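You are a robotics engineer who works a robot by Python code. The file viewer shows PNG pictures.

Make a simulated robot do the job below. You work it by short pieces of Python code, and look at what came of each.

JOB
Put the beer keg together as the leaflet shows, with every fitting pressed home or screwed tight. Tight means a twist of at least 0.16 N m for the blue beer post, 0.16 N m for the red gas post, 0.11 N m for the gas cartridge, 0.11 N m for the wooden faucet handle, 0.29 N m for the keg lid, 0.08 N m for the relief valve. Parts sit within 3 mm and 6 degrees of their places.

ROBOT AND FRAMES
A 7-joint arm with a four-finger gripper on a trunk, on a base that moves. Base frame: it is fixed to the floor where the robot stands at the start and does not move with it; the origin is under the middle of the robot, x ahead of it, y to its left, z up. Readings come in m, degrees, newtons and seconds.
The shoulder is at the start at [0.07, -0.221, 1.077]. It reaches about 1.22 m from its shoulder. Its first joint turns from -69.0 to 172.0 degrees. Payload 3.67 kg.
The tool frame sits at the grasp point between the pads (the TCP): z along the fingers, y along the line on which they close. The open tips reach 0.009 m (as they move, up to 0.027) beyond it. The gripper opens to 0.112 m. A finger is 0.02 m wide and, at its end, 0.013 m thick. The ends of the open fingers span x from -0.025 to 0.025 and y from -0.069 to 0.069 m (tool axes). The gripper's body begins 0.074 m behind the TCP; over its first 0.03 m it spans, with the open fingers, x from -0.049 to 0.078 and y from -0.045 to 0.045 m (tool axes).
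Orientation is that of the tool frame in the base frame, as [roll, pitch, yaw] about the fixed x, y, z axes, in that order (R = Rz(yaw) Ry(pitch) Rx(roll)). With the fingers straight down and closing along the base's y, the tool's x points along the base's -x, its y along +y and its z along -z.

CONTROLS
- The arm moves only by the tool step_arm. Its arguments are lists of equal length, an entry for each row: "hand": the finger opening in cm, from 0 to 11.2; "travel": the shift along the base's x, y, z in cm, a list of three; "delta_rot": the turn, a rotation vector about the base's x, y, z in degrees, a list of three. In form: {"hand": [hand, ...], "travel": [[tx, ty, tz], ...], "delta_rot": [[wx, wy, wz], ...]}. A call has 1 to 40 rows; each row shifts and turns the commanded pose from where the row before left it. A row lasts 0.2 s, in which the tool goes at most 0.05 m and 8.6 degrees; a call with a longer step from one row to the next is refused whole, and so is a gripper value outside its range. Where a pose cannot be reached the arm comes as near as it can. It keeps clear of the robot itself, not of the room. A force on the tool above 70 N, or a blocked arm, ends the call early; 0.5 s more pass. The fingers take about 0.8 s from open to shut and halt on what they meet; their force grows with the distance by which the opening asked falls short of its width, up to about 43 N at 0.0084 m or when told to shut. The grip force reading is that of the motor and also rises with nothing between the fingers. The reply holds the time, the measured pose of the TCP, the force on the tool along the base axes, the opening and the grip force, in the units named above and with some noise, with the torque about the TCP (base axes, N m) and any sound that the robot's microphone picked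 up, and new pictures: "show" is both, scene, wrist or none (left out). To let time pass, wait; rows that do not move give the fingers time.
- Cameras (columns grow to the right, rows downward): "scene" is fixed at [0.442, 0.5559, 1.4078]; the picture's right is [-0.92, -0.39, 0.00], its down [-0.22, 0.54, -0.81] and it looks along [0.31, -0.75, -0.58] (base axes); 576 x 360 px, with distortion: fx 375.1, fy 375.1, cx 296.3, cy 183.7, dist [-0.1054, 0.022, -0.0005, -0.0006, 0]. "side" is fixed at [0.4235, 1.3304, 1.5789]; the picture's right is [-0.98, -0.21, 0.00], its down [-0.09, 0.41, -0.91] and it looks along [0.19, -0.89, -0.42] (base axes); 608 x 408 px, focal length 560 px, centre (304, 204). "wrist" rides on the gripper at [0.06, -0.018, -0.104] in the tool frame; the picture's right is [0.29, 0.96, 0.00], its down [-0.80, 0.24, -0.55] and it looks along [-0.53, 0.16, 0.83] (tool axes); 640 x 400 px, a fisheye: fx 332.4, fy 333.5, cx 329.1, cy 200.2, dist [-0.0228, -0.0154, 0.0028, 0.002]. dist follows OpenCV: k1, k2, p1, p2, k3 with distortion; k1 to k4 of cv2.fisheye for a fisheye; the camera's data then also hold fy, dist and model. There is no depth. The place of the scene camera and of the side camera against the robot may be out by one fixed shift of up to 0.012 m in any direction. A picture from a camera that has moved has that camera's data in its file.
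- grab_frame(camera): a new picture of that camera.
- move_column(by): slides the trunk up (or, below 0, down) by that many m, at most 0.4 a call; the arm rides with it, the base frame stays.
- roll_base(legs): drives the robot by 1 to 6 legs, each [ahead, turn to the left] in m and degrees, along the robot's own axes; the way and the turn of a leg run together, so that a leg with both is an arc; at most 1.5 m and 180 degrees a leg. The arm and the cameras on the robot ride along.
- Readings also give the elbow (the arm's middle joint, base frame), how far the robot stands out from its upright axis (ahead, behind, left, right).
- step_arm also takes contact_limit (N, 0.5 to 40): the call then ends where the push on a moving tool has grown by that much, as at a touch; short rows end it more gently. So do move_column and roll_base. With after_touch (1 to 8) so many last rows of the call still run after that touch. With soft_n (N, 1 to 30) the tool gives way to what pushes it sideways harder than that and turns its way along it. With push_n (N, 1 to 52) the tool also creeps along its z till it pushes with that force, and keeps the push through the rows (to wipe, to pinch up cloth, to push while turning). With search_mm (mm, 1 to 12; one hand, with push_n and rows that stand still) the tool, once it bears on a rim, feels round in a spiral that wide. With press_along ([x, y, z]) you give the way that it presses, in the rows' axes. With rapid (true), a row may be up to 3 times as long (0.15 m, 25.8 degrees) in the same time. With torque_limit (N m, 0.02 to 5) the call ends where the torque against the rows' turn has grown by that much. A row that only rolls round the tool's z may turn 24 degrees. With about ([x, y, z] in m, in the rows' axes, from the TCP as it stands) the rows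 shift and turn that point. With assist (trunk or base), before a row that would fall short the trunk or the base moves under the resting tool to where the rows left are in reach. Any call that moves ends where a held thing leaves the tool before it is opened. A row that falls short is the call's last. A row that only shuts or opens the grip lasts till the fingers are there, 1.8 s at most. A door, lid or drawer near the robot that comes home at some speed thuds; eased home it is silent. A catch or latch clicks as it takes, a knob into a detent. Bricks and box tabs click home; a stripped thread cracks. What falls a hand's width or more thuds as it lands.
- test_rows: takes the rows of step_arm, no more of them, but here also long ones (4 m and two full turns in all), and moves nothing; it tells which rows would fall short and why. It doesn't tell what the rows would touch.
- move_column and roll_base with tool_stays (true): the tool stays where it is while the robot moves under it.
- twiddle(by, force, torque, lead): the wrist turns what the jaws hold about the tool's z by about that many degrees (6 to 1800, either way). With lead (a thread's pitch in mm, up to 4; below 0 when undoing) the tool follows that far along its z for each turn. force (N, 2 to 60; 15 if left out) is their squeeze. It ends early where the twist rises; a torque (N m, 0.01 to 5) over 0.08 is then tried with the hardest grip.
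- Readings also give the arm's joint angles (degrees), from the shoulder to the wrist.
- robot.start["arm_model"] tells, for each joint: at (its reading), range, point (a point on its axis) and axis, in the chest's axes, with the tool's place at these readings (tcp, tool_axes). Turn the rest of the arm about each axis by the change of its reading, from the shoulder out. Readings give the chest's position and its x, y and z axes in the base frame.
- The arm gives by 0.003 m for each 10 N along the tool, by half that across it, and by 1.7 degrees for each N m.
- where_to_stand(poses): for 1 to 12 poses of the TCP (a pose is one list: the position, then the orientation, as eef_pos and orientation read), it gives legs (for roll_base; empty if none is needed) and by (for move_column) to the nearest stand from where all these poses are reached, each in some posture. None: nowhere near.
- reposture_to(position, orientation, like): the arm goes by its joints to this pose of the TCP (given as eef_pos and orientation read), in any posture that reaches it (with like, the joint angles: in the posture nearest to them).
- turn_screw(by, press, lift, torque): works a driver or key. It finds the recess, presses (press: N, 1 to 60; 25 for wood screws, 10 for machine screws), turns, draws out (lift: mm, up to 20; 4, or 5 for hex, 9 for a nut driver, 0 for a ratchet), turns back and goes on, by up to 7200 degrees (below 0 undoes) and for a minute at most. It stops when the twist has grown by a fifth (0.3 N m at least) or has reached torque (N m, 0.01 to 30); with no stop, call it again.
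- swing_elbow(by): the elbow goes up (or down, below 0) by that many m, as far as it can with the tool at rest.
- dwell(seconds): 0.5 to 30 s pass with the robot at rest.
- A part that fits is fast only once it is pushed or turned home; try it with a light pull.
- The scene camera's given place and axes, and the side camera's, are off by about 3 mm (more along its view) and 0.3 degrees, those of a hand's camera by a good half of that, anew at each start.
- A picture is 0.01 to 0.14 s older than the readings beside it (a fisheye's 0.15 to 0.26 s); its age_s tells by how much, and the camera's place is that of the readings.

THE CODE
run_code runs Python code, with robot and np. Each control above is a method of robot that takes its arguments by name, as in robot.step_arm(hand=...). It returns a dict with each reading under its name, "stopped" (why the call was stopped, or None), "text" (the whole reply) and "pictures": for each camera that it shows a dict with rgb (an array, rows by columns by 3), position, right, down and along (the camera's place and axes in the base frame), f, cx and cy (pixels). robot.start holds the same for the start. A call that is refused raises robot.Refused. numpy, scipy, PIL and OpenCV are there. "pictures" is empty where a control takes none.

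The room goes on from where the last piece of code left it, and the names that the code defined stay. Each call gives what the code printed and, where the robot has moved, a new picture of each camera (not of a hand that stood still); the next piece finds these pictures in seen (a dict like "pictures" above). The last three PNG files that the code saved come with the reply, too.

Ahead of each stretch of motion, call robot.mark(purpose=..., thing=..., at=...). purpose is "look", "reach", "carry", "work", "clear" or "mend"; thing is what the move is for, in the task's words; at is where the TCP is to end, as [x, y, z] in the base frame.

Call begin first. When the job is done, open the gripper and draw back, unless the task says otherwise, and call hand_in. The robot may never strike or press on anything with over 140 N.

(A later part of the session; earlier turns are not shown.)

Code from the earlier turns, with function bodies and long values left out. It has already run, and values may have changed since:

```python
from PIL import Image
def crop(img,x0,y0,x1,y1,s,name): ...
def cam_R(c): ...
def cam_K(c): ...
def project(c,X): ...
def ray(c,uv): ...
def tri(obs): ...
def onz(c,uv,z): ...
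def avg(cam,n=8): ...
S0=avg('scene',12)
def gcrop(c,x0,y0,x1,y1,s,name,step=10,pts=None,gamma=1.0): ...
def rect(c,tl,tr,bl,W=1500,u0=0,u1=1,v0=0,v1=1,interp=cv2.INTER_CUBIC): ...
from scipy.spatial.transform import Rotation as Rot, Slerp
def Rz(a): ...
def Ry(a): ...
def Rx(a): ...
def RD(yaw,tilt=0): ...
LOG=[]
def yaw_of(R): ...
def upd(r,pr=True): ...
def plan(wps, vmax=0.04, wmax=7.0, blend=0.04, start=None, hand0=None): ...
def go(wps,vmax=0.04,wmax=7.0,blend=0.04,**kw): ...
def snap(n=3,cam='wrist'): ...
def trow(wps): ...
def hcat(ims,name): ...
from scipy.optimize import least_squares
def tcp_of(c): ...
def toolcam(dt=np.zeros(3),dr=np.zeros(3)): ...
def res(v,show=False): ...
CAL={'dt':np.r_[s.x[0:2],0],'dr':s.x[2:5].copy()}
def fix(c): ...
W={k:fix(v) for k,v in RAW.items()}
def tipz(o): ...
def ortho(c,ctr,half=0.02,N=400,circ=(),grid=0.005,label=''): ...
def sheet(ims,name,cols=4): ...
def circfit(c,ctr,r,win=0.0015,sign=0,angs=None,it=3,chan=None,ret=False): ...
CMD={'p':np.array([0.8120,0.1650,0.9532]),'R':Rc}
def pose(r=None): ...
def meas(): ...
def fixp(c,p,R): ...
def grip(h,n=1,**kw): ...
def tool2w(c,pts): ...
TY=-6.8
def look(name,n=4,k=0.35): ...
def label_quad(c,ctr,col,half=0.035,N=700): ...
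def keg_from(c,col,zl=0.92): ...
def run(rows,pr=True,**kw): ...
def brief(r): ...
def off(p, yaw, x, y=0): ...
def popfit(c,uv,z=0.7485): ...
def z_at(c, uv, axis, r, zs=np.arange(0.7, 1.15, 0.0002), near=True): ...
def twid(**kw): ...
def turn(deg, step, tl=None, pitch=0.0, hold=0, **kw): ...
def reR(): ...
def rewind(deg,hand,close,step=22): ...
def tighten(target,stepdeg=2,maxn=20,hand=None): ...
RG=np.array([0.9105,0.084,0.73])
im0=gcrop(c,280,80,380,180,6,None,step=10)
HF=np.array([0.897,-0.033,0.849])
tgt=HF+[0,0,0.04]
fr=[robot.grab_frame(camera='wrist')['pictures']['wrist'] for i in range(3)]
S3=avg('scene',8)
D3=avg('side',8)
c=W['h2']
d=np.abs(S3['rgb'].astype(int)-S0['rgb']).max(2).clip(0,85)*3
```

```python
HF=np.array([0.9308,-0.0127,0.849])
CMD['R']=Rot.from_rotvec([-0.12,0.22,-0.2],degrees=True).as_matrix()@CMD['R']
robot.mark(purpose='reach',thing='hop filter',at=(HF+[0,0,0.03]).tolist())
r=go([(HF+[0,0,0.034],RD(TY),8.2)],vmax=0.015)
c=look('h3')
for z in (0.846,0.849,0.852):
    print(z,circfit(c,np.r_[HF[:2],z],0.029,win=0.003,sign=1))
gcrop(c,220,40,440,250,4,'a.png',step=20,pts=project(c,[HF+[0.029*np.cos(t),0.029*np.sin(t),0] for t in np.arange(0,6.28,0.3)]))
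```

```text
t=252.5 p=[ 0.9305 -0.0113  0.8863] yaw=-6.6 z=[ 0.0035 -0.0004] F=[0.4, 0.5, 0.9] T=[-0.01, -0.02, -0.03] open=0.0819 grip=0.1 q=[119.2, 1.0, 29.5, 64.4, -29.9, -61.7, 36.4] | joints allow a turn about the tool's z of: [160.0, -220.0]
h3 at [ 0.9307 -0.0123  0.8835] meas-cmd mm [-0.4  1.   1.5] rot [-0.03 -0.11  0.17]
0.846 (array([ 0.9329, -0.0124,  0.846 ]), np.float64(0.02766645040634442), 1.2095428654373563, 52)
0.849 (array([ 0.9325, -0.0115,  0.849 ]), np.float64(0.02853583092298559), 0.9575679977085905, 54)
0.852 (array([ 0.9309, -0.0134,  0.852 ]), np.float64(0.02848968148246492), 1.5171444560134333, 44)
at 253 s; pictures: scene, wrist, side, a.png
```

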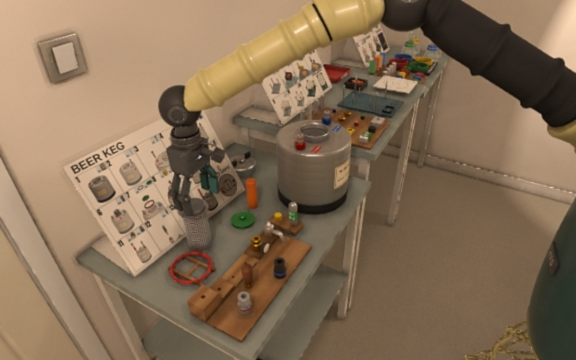

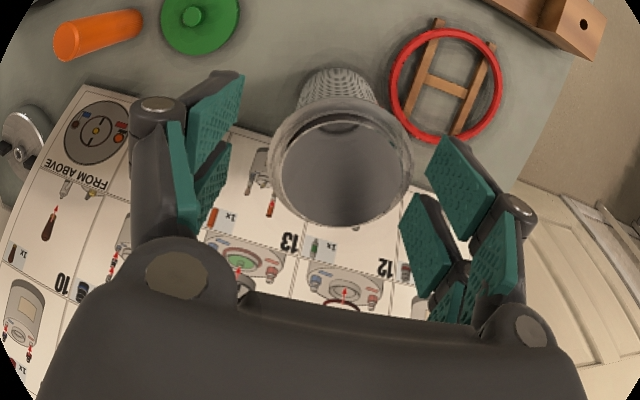

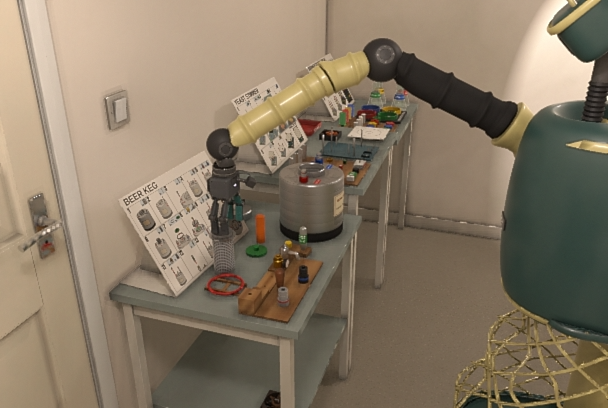

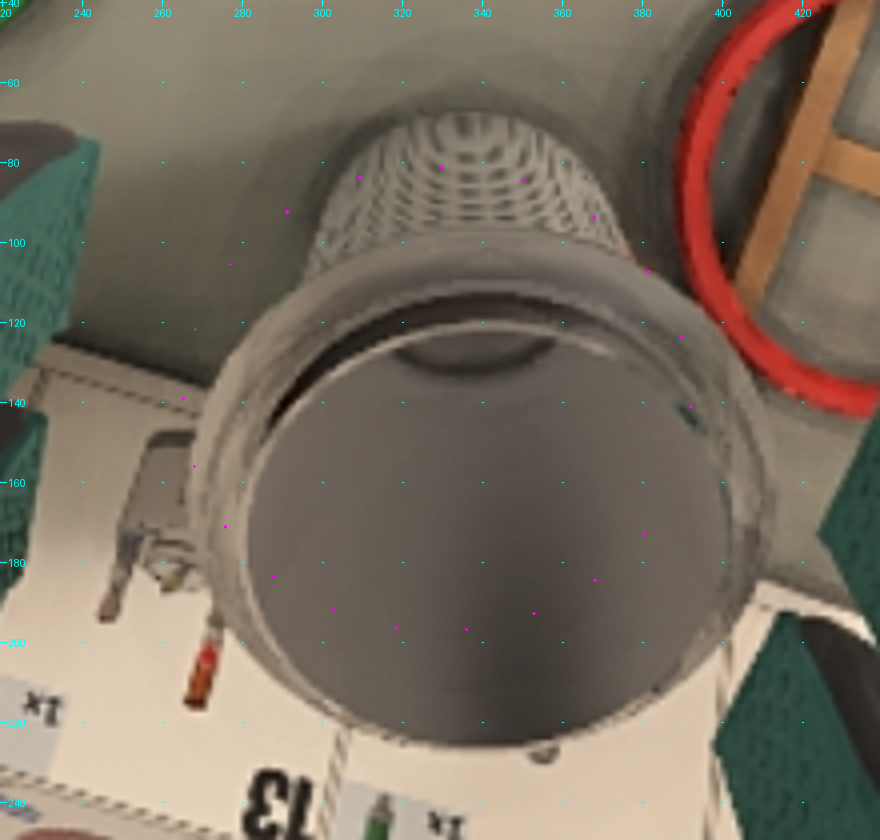

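```python
S4=avg('scene',8); D4=avg('side',8)
hcat([gcrop(D3,205,220,245,280,10,None),gcrop(D4,205,220,245,280,10,None),gcrop(S3,178,195,218,255,10,None),gcrop(S4,178,195,218,255,10,None)],'b.png')
c=look('h4')
pts=[(281.5,170),(286,147),(305,130),(340,121),(375,129),(398,151),(402.5,172),(395,198),(370,219),(340,225.6),(312,220),(290,200)]
def fitpts(c,pts,z):
    P=np.array([onz(c,uv,z) for uv in pts]); f=least_squares(lambda q:(np.hypot(P[:,0]-q[0],P[:,1]-q[1])-q[2])*1000,[*P.mean(0)[:2],0.03],x_scale=1e-3)
    return np.r_[f.x[:2],z],f.x[2],f.fun.std()
for z in (0.846,0.849,0.852):
    f=fitpts(c,pts,z); print(f, circfit(c,f[0],f[1],win=0.001,sign=1))
HF=fitpts(c,pts,0.849)[0]
print('flange edge z',z_at(c,(340,96.5),HF,0.037),z_at(c,(340,96.5),HF,0.036),'rim foot',z_at(c,(341,112.5),HF,0.0295))
for z in (0.837,0.84):
    print(fitpts(c,[(267,172),(272,142),(300,109),(340,96.5),(380,107),(407,137),(413.5,165),(407,192),(275,198)],z))
gcrop(c,220,40,440,250,4,'a.png',step=20,pts=project(c,[HF+[0.029*np.cos(t),0.029*np.sin(t),0] for t in np.arange(0,6.28,0.3)]))
```

```text
h4 at [ 0.9306 -0.0121  0.8839] meas-cmd mm [-0.2  0.7  1. ] rot [-0.03 -0.11  0.17]
(array([ 0.9489, -0.0028,  0.846 ]), np.float64(0.03005284306548138), np.float64(0.4816261435156723)) (array([ 0.9498, -0.0028,  0.846 ]), np.float64(0.029674753251774842), 0.09105438267983587, 61)
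(array([ 0.9472, -0.0032,  0.849 ]), np.float64(0.029415302165112976), np.float64(0.4714089283093069)) (array([ 0.9481, -0.0032,  0.849 ]), np.float64(0.029032217738929854), 0.06817974545815161, 61)
(array([ 0.9456, -0.0036,  0.852 ]), np.float64(0.02877776126474316), np.float64(0.4611917131029516)) (array([ 0.9464, -0.0036,  0.852 ]), np.float64(0.02841737086476602), 0.08975676369062796, 61)
flange edge z 0.8384 0.835 rim foot 0.8396
(array([ 0.95  , -0.0029,  0.837 ]), np.float64(0.03867382417519238), np.float64(0.4818584894925465))
(array([ 0.9484, -0.0033,  0.84  ]), np.float64(0.03790248723168339), np.float64(0.4722479774020948))
at 253 s; pictures: b.png, a.png
```

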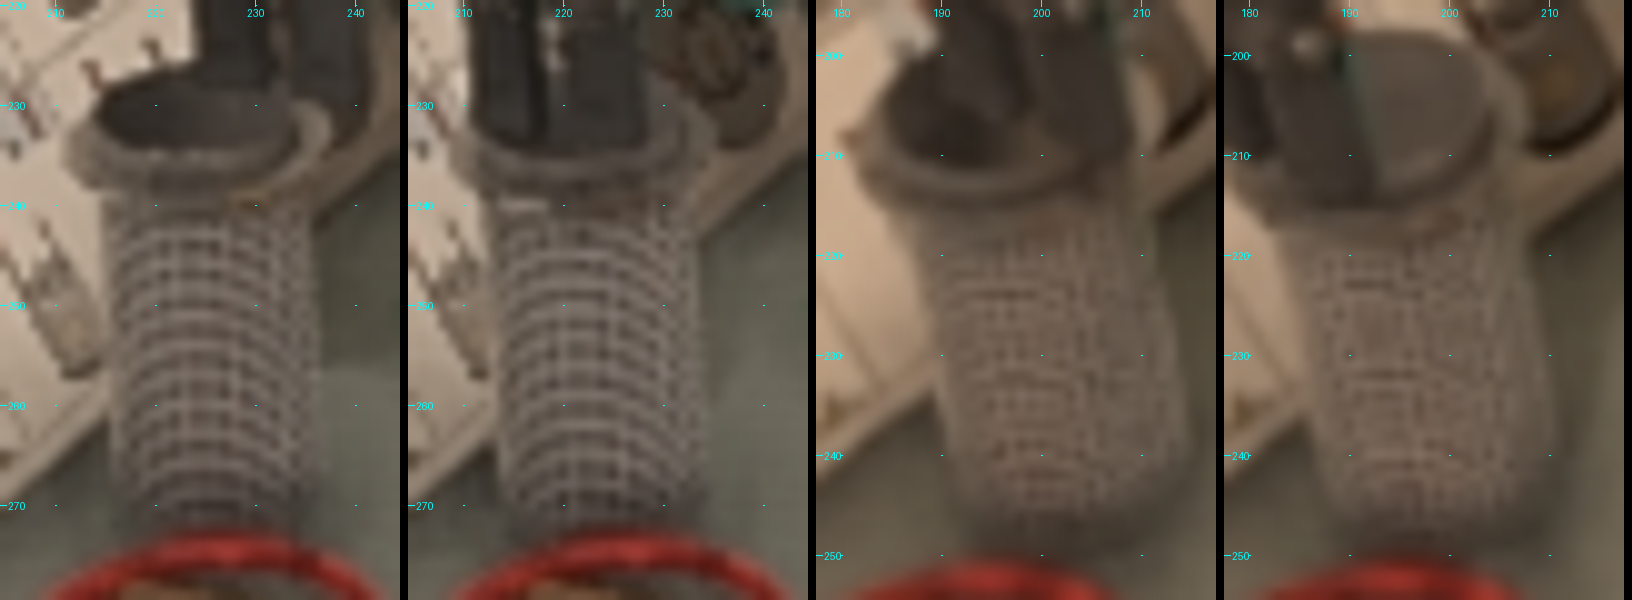

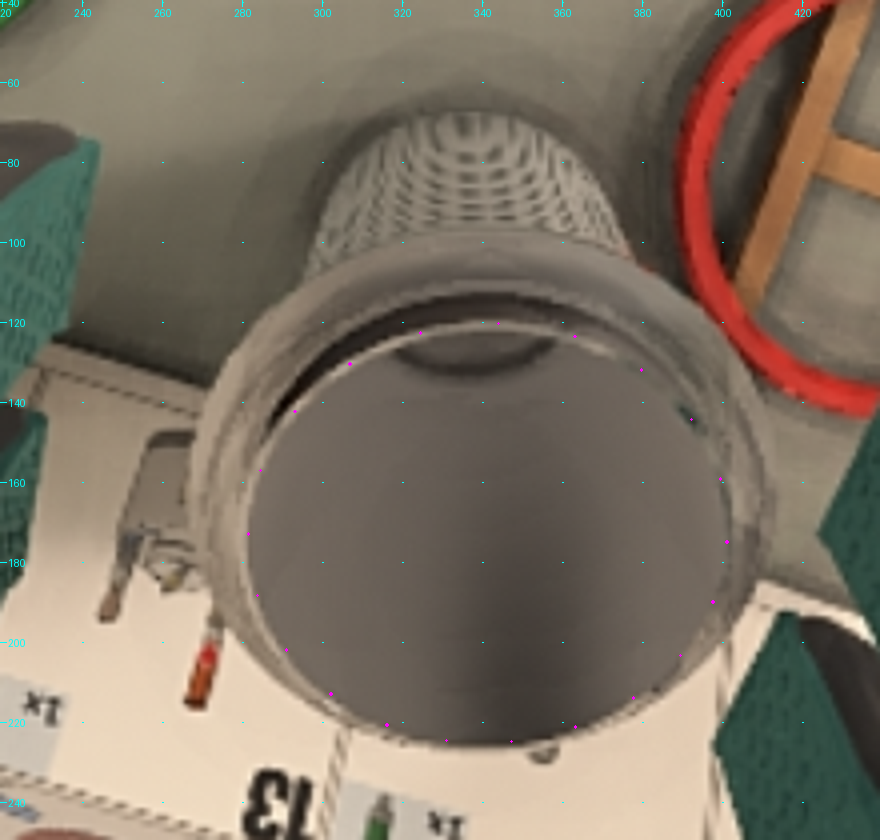

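```python
HF=np.array([0.9480,-0.0032,0.849])
p=np.r_[HF[:2],0.8665]
robot.mark(purpose='reach',thing='hop filter',at=p.tolist())
r=go([(HF+[0,0,0.031],RD(TY),7.8),(p,RD(TY),7.4)],vmax=0.012,blend=0.012)
c=look('h5')
f=circfit(c,HF,0.029,win=0.002,sign=1); print(f, c['R'].T@(f[0]-c['P']))
gcrop(c,220,60,440,260,4,'a.png',step=20,pts=project(c,[HF+[0.029*np.cos(t),0.029*np.sin(t),0] for t in np.arange(0,6.28,0.3)]))
```

```text
t=254.5 p=[ 0.9481 -0.0034  0.8657] yaw=-6.6 z=[0.0093 0.0042] F=[0.0, -0.5, -0.9] T=[0.0, -0.05, 0.0] open=0.0739 grip=0.1 q=[116.2, -0.3, 29.3, 60.1, -29.5, -62.2, 35.4] | joints allow a turn about the tool's z of: [160.0, -220.0]
h5 at [ 0.9479 -0.0032  0.8662] meas-cmd mm [-0.3  0.1 -0.7] rot [ 0.29 -0.42  0.19]
(array([ 0.9458, -0.0037,  0.849 ]), np.float64(0.03012497237822091), 0.6477811912234156, 47) [ 0.0021 -0.0009  0.0172]
at 254 s; pictures: scene, wrist, side, a.png
```

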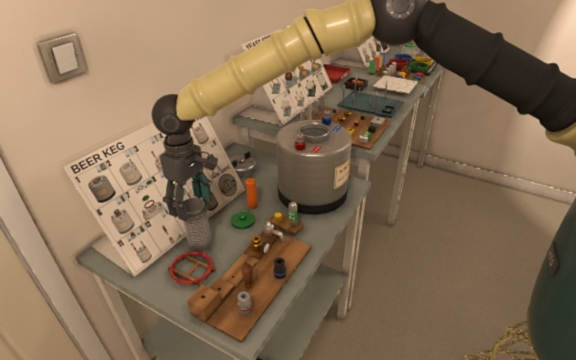

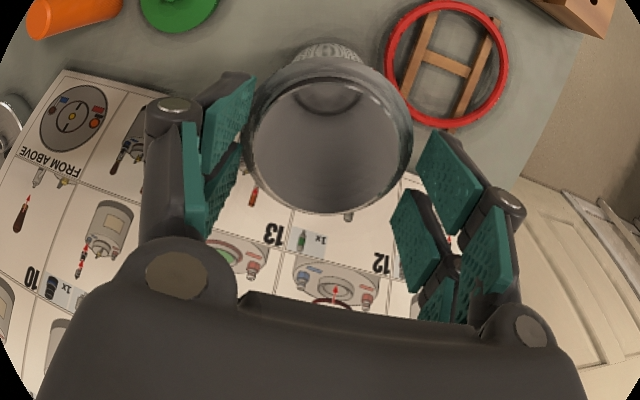

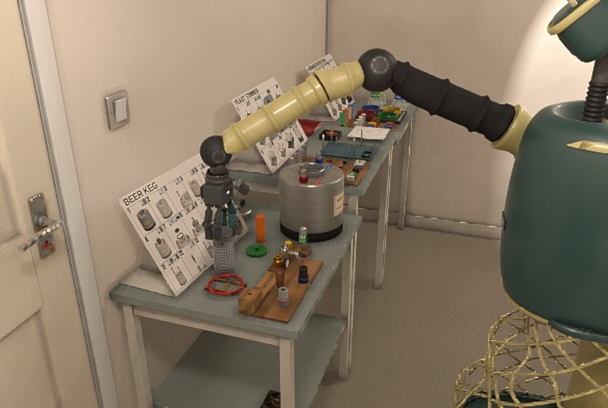

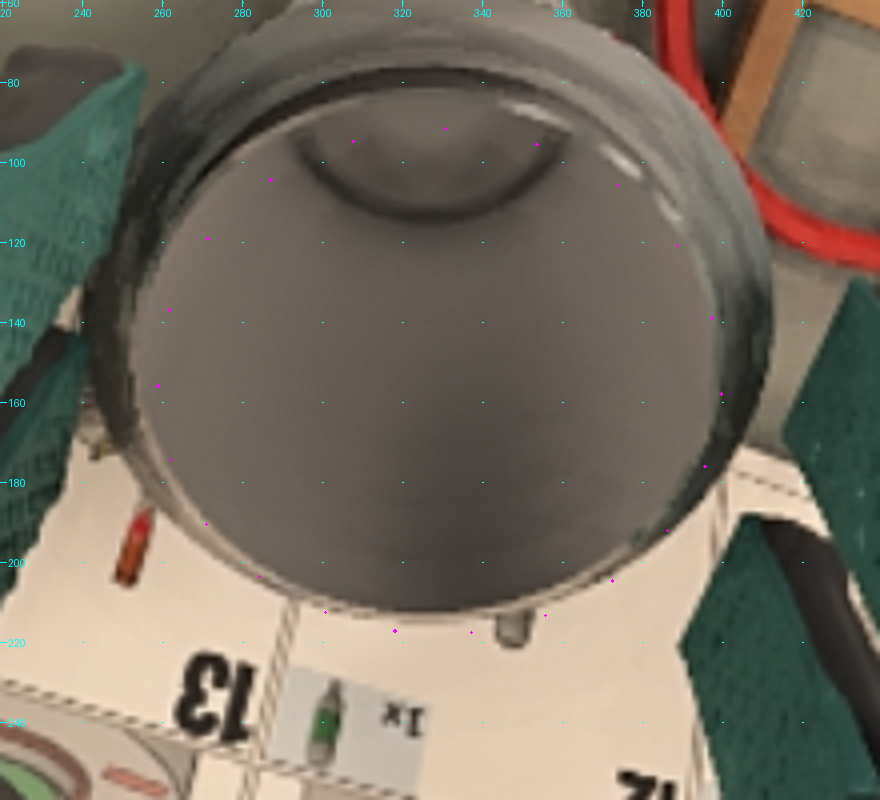

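```python
c=W['h5']
for z in (0.848,0.85,0.852): print(circfit(c,np.r_[0.9447,-0.004,z],0.0295,win=0.0012,sign=1,angs=np.r_[-70:70:3]), fitpts(c,[(253.5,150),(260,119),(285,94),(325,82.5),(365,93),(391,117),(399.5,150),(389,183),(360,206),(326,212.5),(292,206),(264,184)],z))
f=fitpts(c,[(253.5,150),(260,119),(285,94),(325,82.5),(365,93),(391,117),(399.5,150),(389,183),(360,206),(326,212.5),(292,206),(264,184)],0.85)[0]
p=np.r_[f[:2],0.8665]
r=go([(p,RD(TY),6.6)],vmax=0.004)
r=grip(5.2)
c=look('h6')
p=CMD['p'].copy()
NC=np.array([0.7518,-0.3268,0.937])
tgt=np.r_[NC[:2],1.125]
robot.mark(purpose='carry',thing='hop filter',at=tgt.tolist())
r=go([(p+[0,0,0.025],RD(TY),None)],vmax=0.012)
c=look('h7')
hcat([gcrop(W['h6'],230,50,430,240,4,None,step=20),gcrop(c,230,50,430,240,4,None,step=20)],'a.png')
```

```text
(array([ 0.9458, -0.005 ,  0.848 ]), np.float64(0.02938421341526725), 0.06467905452533021, 43) (array([ 0.9456, -0.005 ,  0.848 ]), np.float64(0.02993985699642831), np.float64(0.310148957169483))
(array([ 0.9448, -0.0051,  0.85  ]), np.float64(0.0289119817978878), 0.07726116340172826, 43) (array([ 0.9447, -0.0052,  0.85  ]), np.float64(0.029447369806209645), np.float64(0.3050472498207224))
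(array([ 0.9414, -0.0038,  0.852 ]), np.float64(0.03121320658750658), 0.14698018742550362, 46) (array([ 0.9437, -0.0053,  0.852 ]), np.float64(0.02895488261599012), np.float64(0.2999455424719549))
t=256.0 p=[ 0.9446 -0.0051  0.867 ] yaw=-6.6 z=[0.0093 0.0042] F=[0.2, 0.2, 0.1] T=[-0.02, -0.01, 0.02] open=0.0657 grip=0.0 q=[116.6, -0.1, 29.3, 60.9, -29.5, -61.8, 35.4] | joints allow a turn about the tool's z of: [160.0, -220.0]
t=257.1 p=[ 0.9446 -0.0048  0.867 ] yaw=-6.7 z=[0.0058 0.0046] F=[-0.1, -1.4, 1.4] T=[-0.05, -0.04, -0.03] open=0.0592 grip=25.3 q=[116.6, -0.1, 29.2, 60.9, -29.5, -61.9, 35.5] | mean force: [0.15, 0.08, 0.58] | joints allow a turn about the tool's z of: [160.0, -220.0]
h6 at [ 0.9447 -0.005   0.8664] meas-cmd mm [-0.1  0.6 -0.2] rot [ 0.29 -0.31  0.16]
t=258.3 p=[ 0.9458 -0.0045  0.8916] yaw=-6.7 z=[0.0058 0.0046] F=[0.0, 0.3, -0.2] T=[0.03, 0.03, -0.02] open=0.0592 grip=25.4 q=[118.0, 0.0, 29.4, 60.5, -28.7, -63.6, 35.0] | joints allow a turn about the tool's z of: [160.0, -220.0]
h7 at [ 0.9451 -0.005   0.8916] meas-cmd mm [ 1.1 -0.1  0.3] rot [ 0.29 -0.26  0.1 ]
at 258 s; pictures: scene, wrist, side, a.png
```

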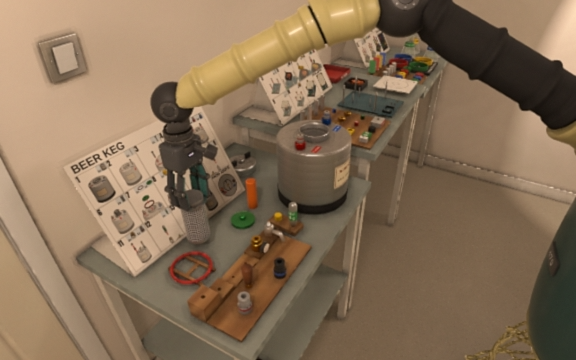

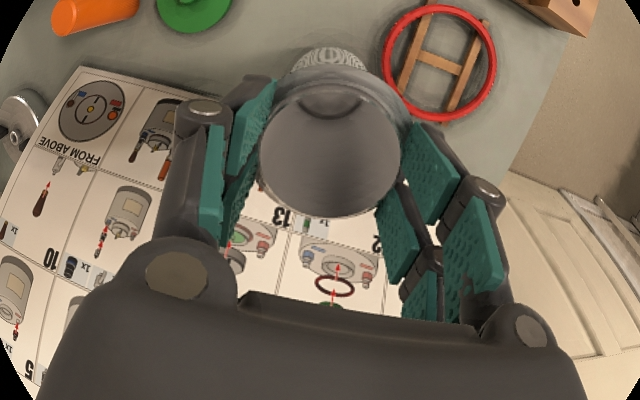

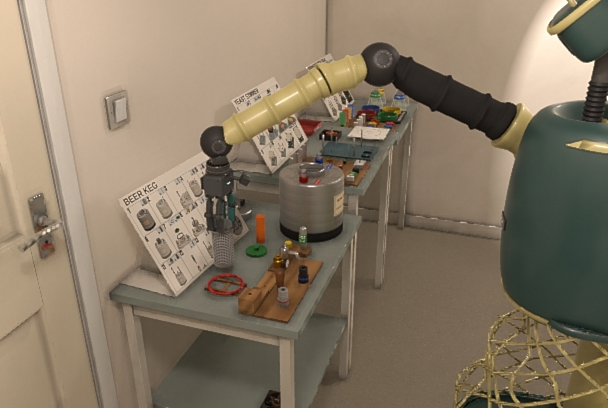

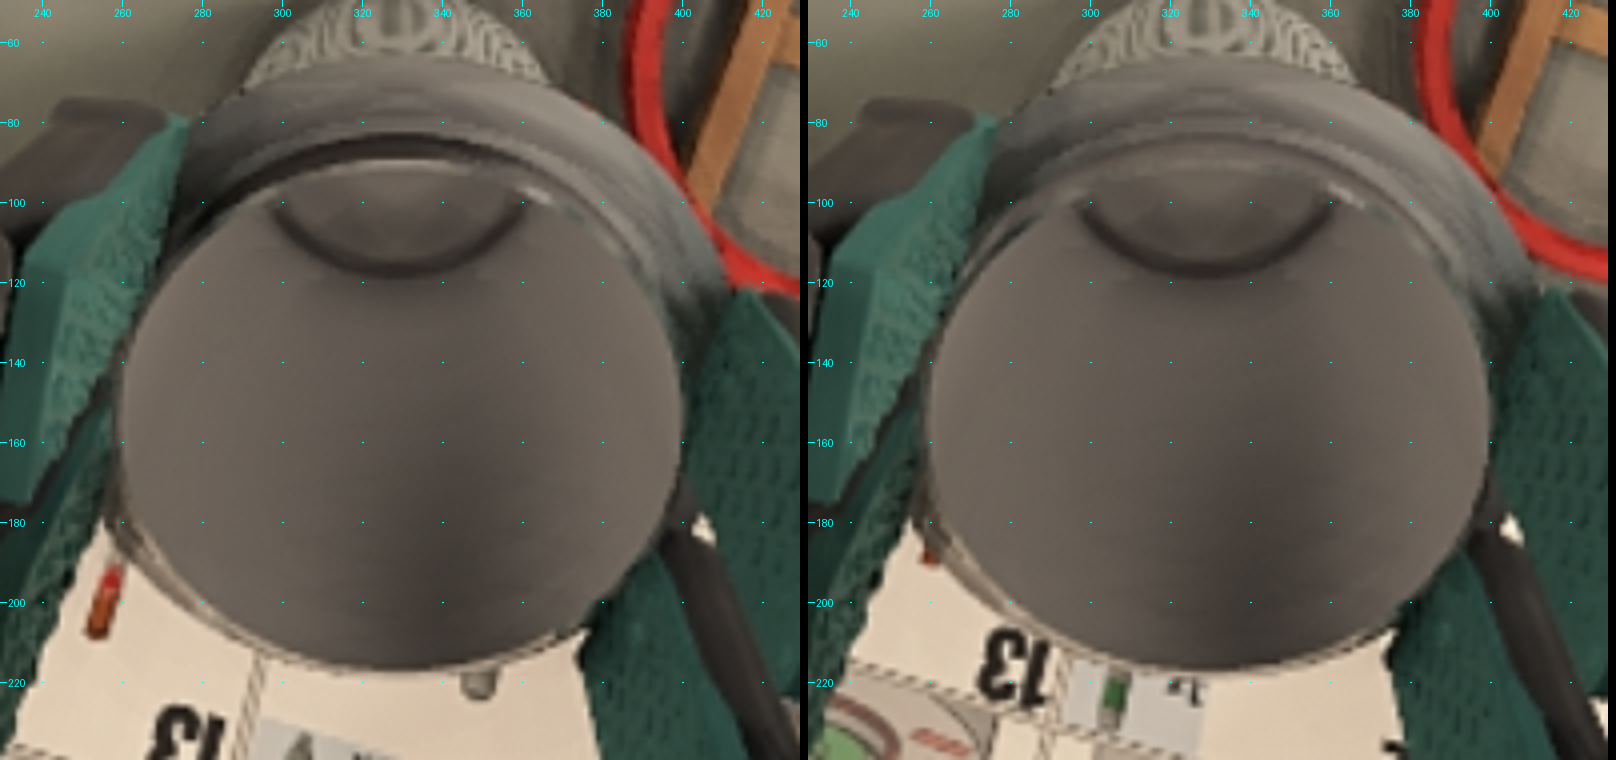

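```python
CMD['R']=Rot.from_rotvec([0.2,-0.2,0.1],degrees=True).as_matrix()@CMD['R']
tgt=np.r_[NC[:2],1.102]
r=go([((0.93,-0.04,1.03),RD(TY),None),((0.84,-0.29,1.125),RD(TY),None),(tgt,RD(TY),None)],vmax=0.04,blend=0.07)
c=look('h8'); g1=keg_from(c,'r'); g2=keg_from(c,'b'); print((g1+g2)/2,np.linalg.norm(g1-g2),np.degrees(np.arctan2(*(g1-g2)[:2])))
# the held filter: rim and inner bottom in tool axes
def intool(c,uv,z):
    tc=toolcam(CAL['dt'],CAL['dr']); return onz(tc,uv,z)
tcam=toolcam(CAL['dt'],CAL['dr']); tcam['rgb']=c['rgb']
print(fitpts(tcam,[(259.5,152),(267,122),(292,99),(330,89.5),(367,100),(392,124),(400,152),(391,184),(364,208),(330,216.5),(296,210),(270,189)],0.0165))
print(fitpts(tcam,[(298,102),(306,110.5),(318,116),(329,117.5),(342,115),(353,109.5),(361,102)],0.144))
gcrop(c,200,0,480,230,4,'a.png',step=20)
```

```text
t=261.9 p=[ 0.7528 -0.328   1.1022] yaw=-6.6 z=[0. 0.] F=[0.9, 0.7, -0.9] T=[-0.01, -0.01, -0.01] open=0.0592 grip=25.6 q=[152.2, 29.5, 19.3, 94.6, -37.1, -69.1, 26.9] | joints allow a turn about the tool's z of: [190.0, -220.0]
h8 at [ 0.7519 -0.3272  1.102 ] meas-cmd mm [ 0.4 -1.2  0.1] rot [0.07 0.01 0.19]
 label r [ 0.7197 -0.2546  0.92  ] -6.01 [15.84 35.63] 0.072 -> stud [ 0.761  -0.2445  0.9325]
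 label b [ 0.7056 -0.3896  0.92  ] -5.94 [15.62 35.4 ] 0.053 -> stud [ 0.7438 -0.4083  0.9325]
[ 0.7524 -0.3264  0.9325] 0.16472274231235262 5.987865277280878
(array([ 0.001 , -0.0006,  0.0165]), np.float64(0.02883167302502466), np.float64(0.20006833341942243))
(array([ 0.0029, -0.0009,  0.144 ]), np.float64(0.029204308677176768), np.float64(0.18981544967024697))
at 262 s; pictures: scene, wrist, side, a.png
```

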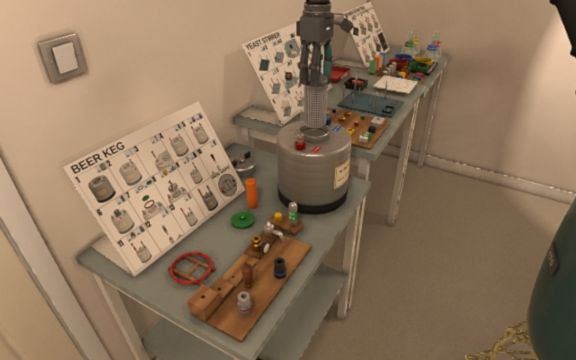

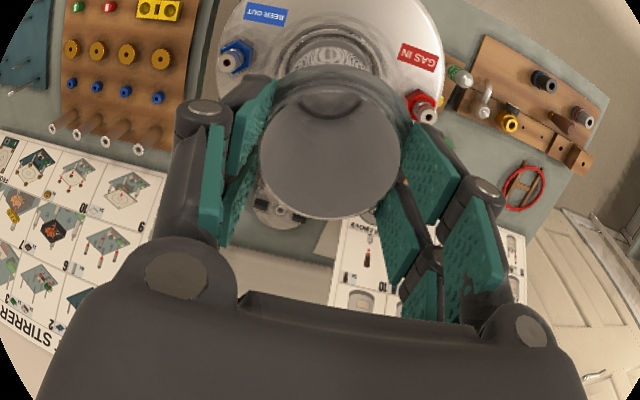

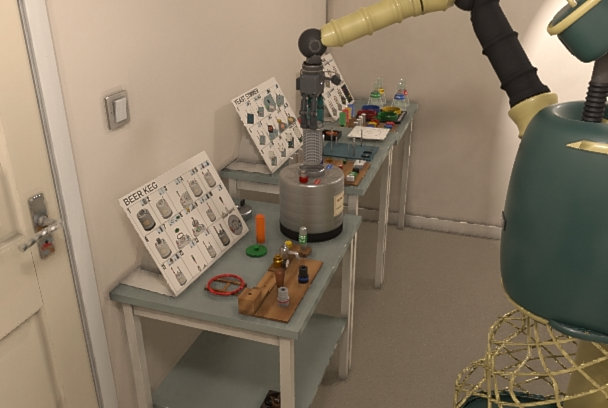

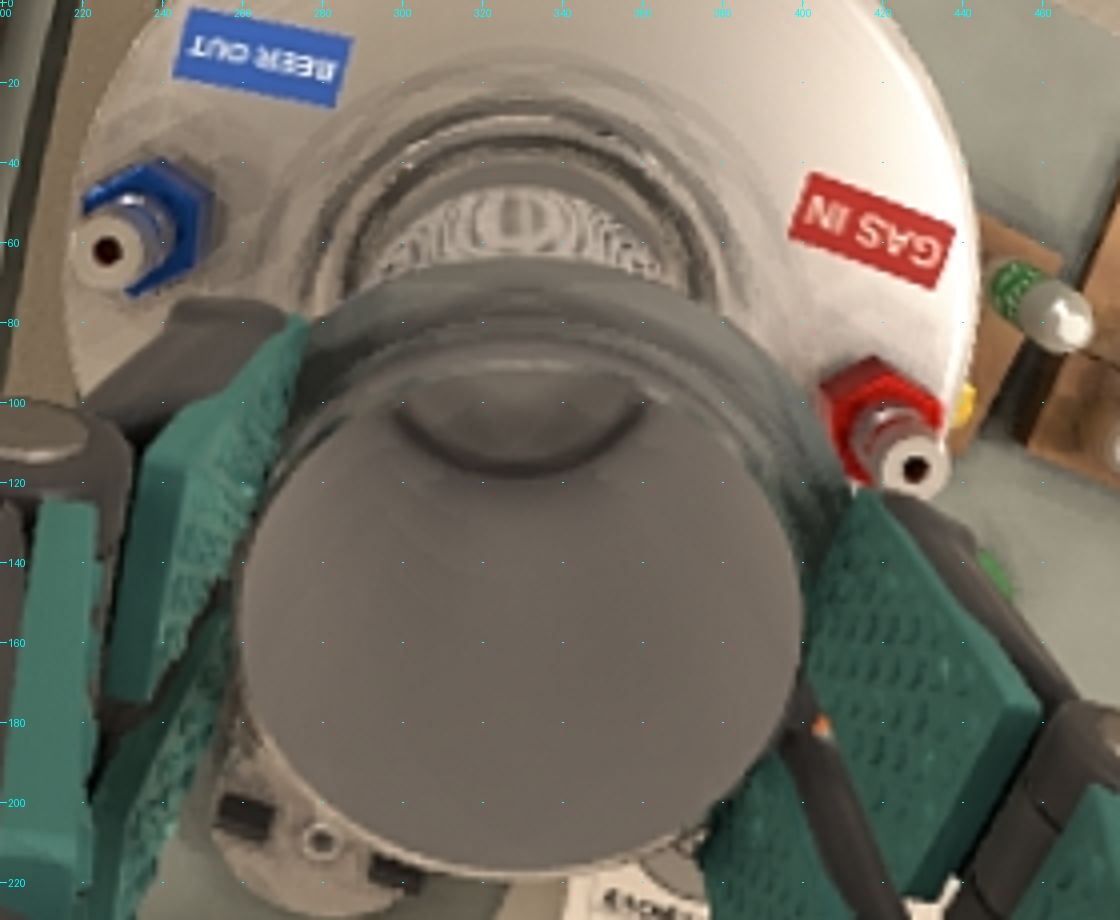

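```python
c=W['h8']
for nm,uv,g in(('red',(428,116.3),g1),('blue',(225.8,62),g2)):
    zs=np.arange(0.95,0.975,0.0002); P=np.array([onz(c,uv,z) for z in zs]); d=np.hypot(*(P-g)[:,:2].T); print(nm,zs[d.argmin()],d.min())
NC=np.r_[((g1+g2)/2)[:2],0.937]
t1=off(NC,TY,0.0018,-0.0007); t2=off(NC,TY,0.001,-0.0006)
robot.mark(purpose='carry',thing='hop filter',at=[t2[0],t2[1],0.962])
r=go([((t1[0],t1[1],1.075),RD(TY),None)],vmax=0.012)
r=go([((t1[0],t1[1],1.052),RD(TY),None)],vmax=0.005,contact_limit=3)
if not r['stopped']:
    r=go([((t2[0],t2[1],0.975),RD(TY),None)],vmax=0.015)
    r=go([((t2[0],t2[1],0.955),RD(TY),None)],vmax=0.003,contact_limit=3)
c=look('h9')
gcrop(c,200,20,480,250,4,'a.png',step=20)
```

```text
red 0.9569999999999992 6.167646607740856e-05
blue 0.958399999999999 1.585125088084816e-05
t=263.1 p=[ 0.7555 -0.3273  1.0746] yaw=-6.6 z=[0. 0.] F=[0.1, 0.8, -0.8] T=[0.0, -0.02, 0.01] open=0.0592 grip=25.8 q=[150.7, 29.3, 18.6, 95.6, -37.6, -66.4, 27.3] | joints allow a turn about the tool's z of: [190.0, -220.0]
t=264.8 p=[ 0.7552 -0.3276  1.0512] yaw=-6.5 z=[0. 0.] F=[0.6, 0.1, -0.5] T=[-0.03, -0.03, 0.03] open=0.0592 grip=25.7 q=[149.6, 29.6, 18.3, 96.7, -38.5, -64.3, 27.9] | joints allow a turn about the tool's z of: [190.0, -220.0]
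t=266.6 p=[ 0.7536 -0.3276  0.974 ] yaw=-6.5 z=[0. 0.] F=[0.8, -0.3, -0.4] T=[-0.01, 0.0, 0.0] open=0.0592 grip=26.3 q=[145.3, 29.5, 16.6, 99.8, -41.0, -56.9, 29.6] | joints allow a turn about the tool's z of: [200.0, -220.0]
t=268.5 p=[ 0.7537 -0.3262  0.9645] yaw=-6.5 z=[0. 0.] F=[0.3, -0.3, -0.6] T=[0.0, 0.05, 0.0] open=0.0592 grip=26.3 q=[144.5, 29.6, 16.6, 100.1, -41.6, -56.0, 30.1] | joints allow a turn about the tool's z of: [200.0, -220.0] | stopped in row 7: the force on the tool changed by as much as was asked; the commanded pose now lies on the row's line, as far along as the tool got
  rebased [ 0.7535 -0.3259  0.9638] meas [ 0.753  -0.326   0.9638]
h9 at [ 0.7533 -0.3259  0.9638] meas-cmd mm [-0.4 -0.1  0. ] rot [0.05 0.06 0.26]
at 268 s; pictures: scene, wrist, side, a.png
```

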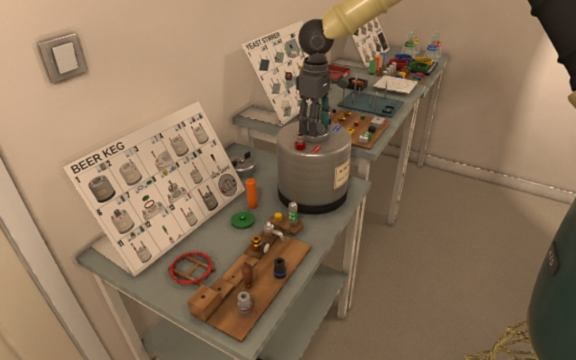

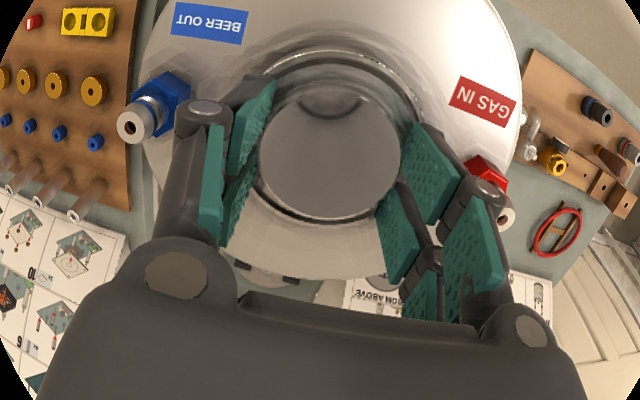

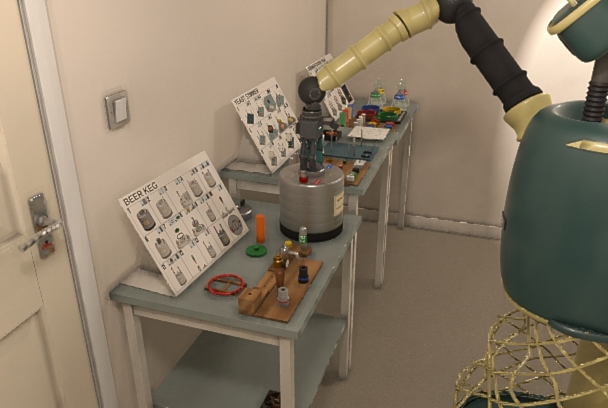

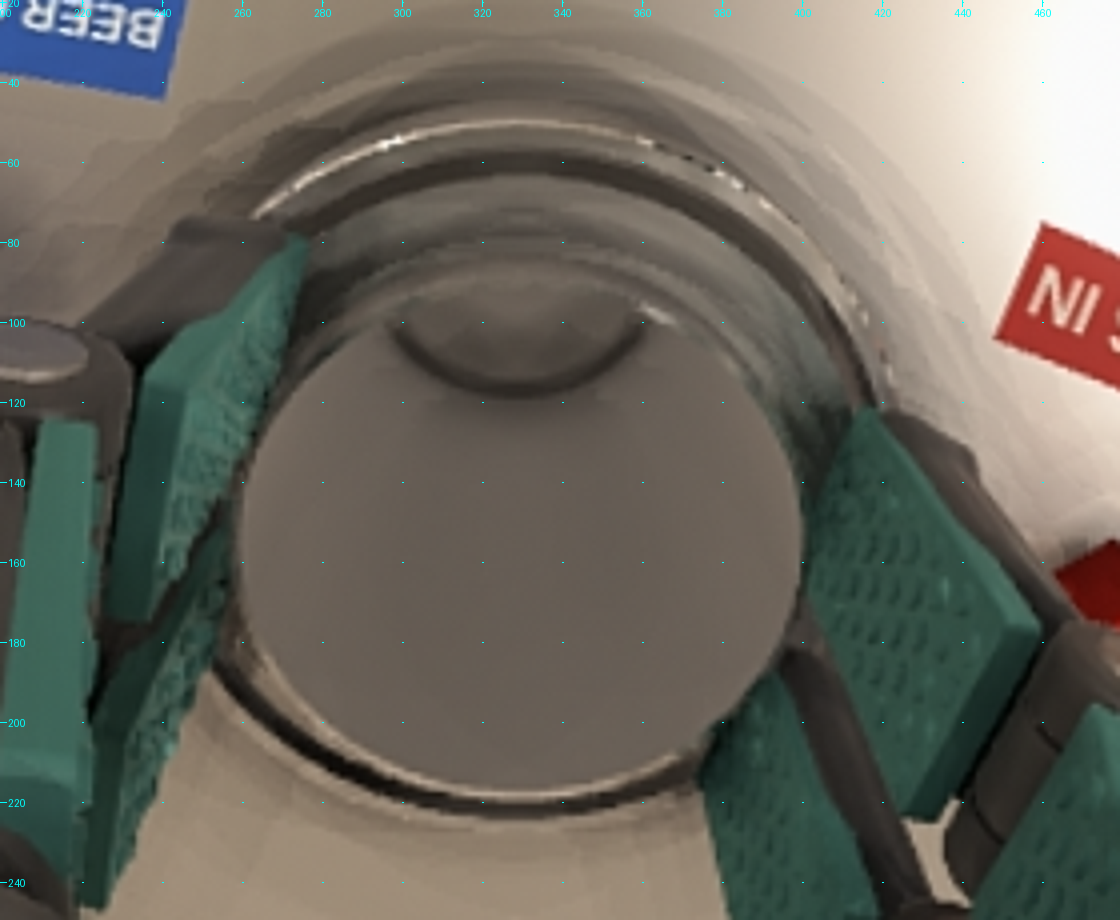

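```python
robot.mark(purpose='clear',thing='hop filter',at=(CMD['p']+[0,0,0.045]).tolist())
r=grip(6.7,n=2)
r=go([(CMD['p']+[0,0,0.045],RD(TY),8.0)],vmax=0.02)
c=look('h10'); g1=keg_from(c,'r'); g2=keg_from(c,'b'); NC=np.r_[((g1+g2)/2)[:2],0.937]; print(NC)
gcrop(c,240,20,420,190,6,'a.png',step=10,pts=project(c,[np.r_[NC[:2],z]+[r_*np.cos(t),r_*np.sin(t),0] for t in np.arange(0,6.28,0.3) for r_,z in((0.029,0.932),(0.043,0.938))]))
```

```text
t=269.2 p=[ 0.752  -0.3269  0.9636] yaw=-7.1 z=[0.0002 0.0017] F=[0.3, 0.6, -0.2] T=[-0.02, -0.02, -0.02] open=0.0667 grip=0.1 q=[144.5, 29.5, 16.5, 100.0, -41.4, -55.9, 30.4] | mean force: [0.18, 0.26, 0.13] | joints allow a turn about the tool's z of: [200.0, -220.0]
t=270.4 p=[ 0.7524 -0.3272  1.0088] yaw=-7.1 z=[ 0.0067 -0.0026] F=[-0.1, 0.3, 0.2] T=[0.01, 0.02, -0.02] open=0.0804 grip=0.0 q=[147.6, 29.0, 16.7, 98.9, -39.6, -59.5, 29.3] | joints allow a turn about the tool's z of: [190.0, -220.0]
h10 at [ 0.753  -0.3262  1.0086] meas-cmd mm [-0.9 -0.8 -0.5] rot [-0.2  -0.31 -0.31]
 label r [ 0.7189 -0.2538  0.92  ] -5.67 [15.71 35.87] 0.049 -> stud [ 0.7602 -0.2436  0.9325]
 label b [ 0.7054 -0.3896  0.92  ] -5.71 [15.49 35.49] 0.036 -> stud [ 0.7436 -0.4082  0.9325]
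[ 0.7519 -0.3259  0.937 ]
at 270 s; pictures: scene, wrist, side, a.png
```

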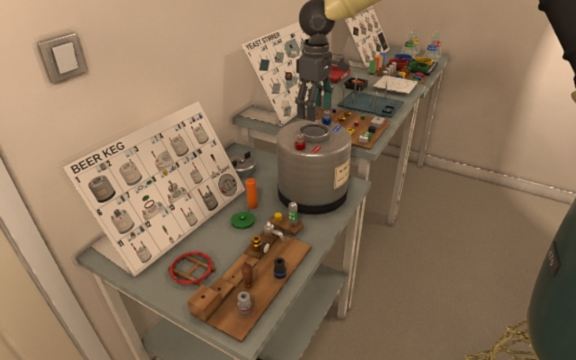

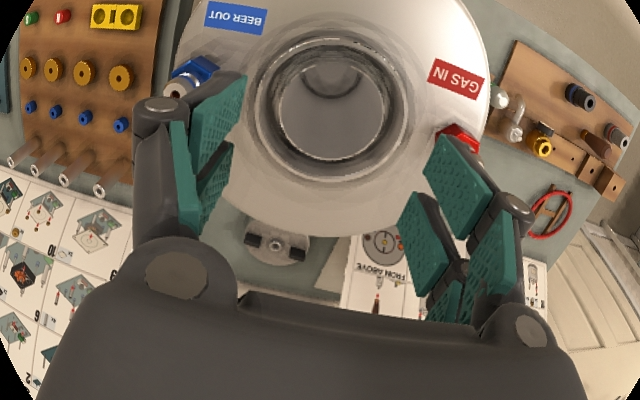

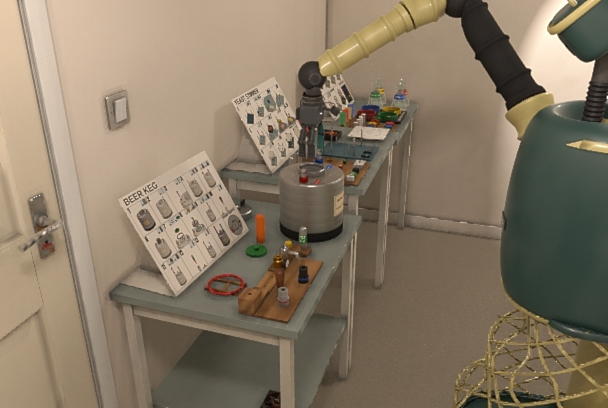

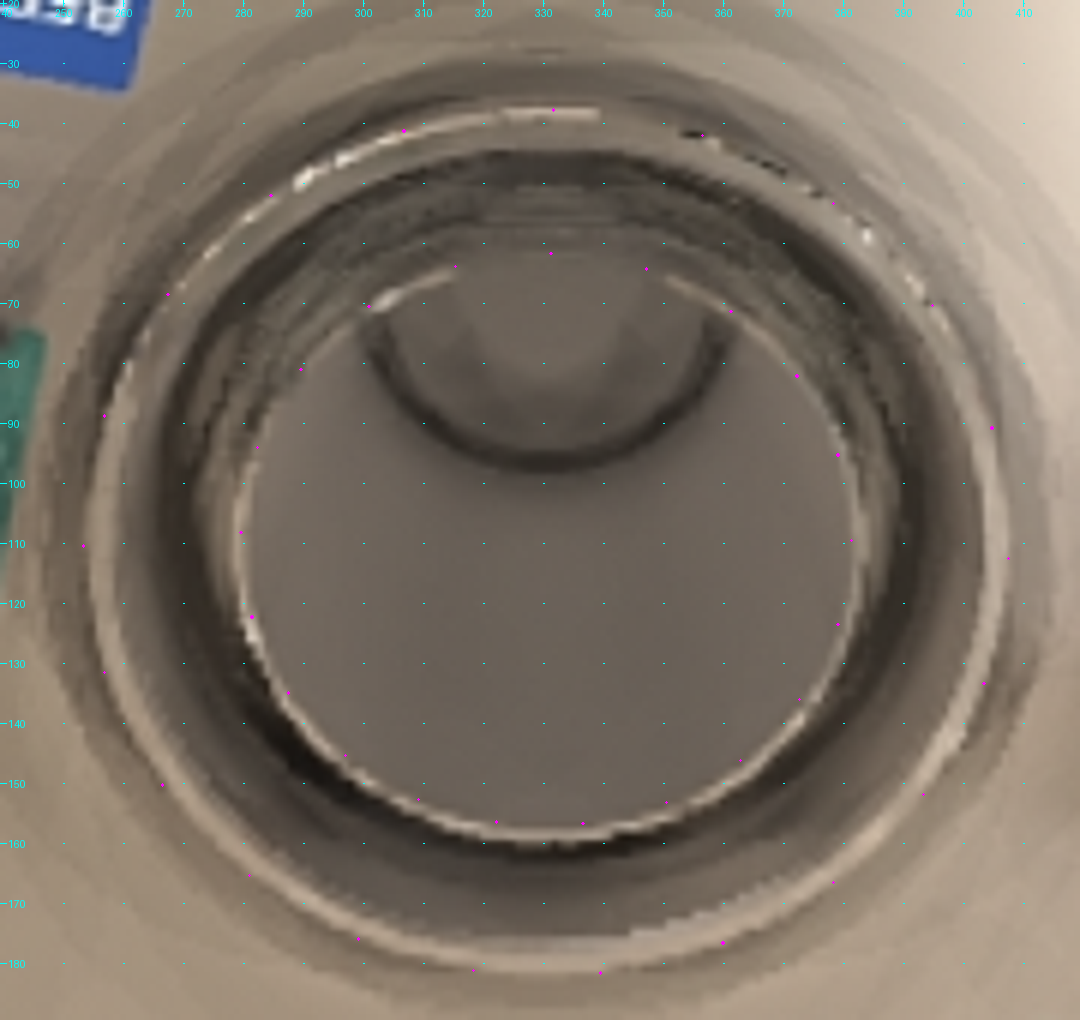

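```python
RG=np.array([0.9105,0.083,0.731])
tgt=np.r_[RG[:2],0.765]
robot.mark(purpose='reach',thing='red O-ring',at=tgt.tolist())
r=go([((0.83,-0.22,1.02),RD(TY),10.0),((0.905,0.06,0.88),RD(TY),11.2),(tgt,RD(TY),11.2)],vmax=0.042,blend=0.07)
c=look('o1')
for z in (0.728,0.731,0.734):
    f=circfit(c,np.r_[RG[:2],z],0.051,win=0.004,sign=-1,chan=[1,-1,0]); f2=circfit(c,f[0],0.0435,win=0.003,sign=1,chan=[1,-1,0]); print('ring',f,f2)
gcrop(c,190,20,480,260,4,'a.png',step=20,pts=project(c,[RG+[0.0475*np.cos(t),0.0475*np.sin(t),0] for t in np.arange(0,6.28,0.3)]))
```

```text
t=274.1 p=[0.9101 0.0845 0.765 ] yaw=-6.7 z=[ 0.0015 -0.0019] F=[-0.3, -0.9, 0.7] T=[-0.03, -0.04, 0.02] open=0.1113 grip=0.1 q=[110.8, -6.9, 29.2, 61.1, -30.7, -55.8, 42.6] | joints allow a turn about the tool's z of: [150.0, -230.0]
o1 at [0.9103 0.0835 0.7649] meas-cmd mm [-0.7  1.6 -0.2] rot [-0.11 -0.02  0.03]
ring (array([0.9134, 0.082 , 0.728 ]), np.float64(0.05229084272941873), 0.017824171379746817, 72) (array([0.9122, 0.0819, 0.728 ]), np.float64(0.04415316759286907), 0.14477520866750665, 72)
ring (array([0.912 , 0.0818, 0.731 ]), np.float64(0.05117770247128324), 0.004786024367091357, 72) (array([0.9109, 0.0817, 0.731 ]), np.float64(0.04320888169542426), 0.14421157246215927, 72)
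ring (array([0.9107, 0.0816, 0.734 ]), np.float64(0.050060067629497614), 0.009837860610106136, 72) (array([0.9096, 0.0815, 0.734 ]), np.float64(0.04226876236221964), 0.14375742304402125, 72)
at 274 s; pictures: scene, wrist, side, a.png
```

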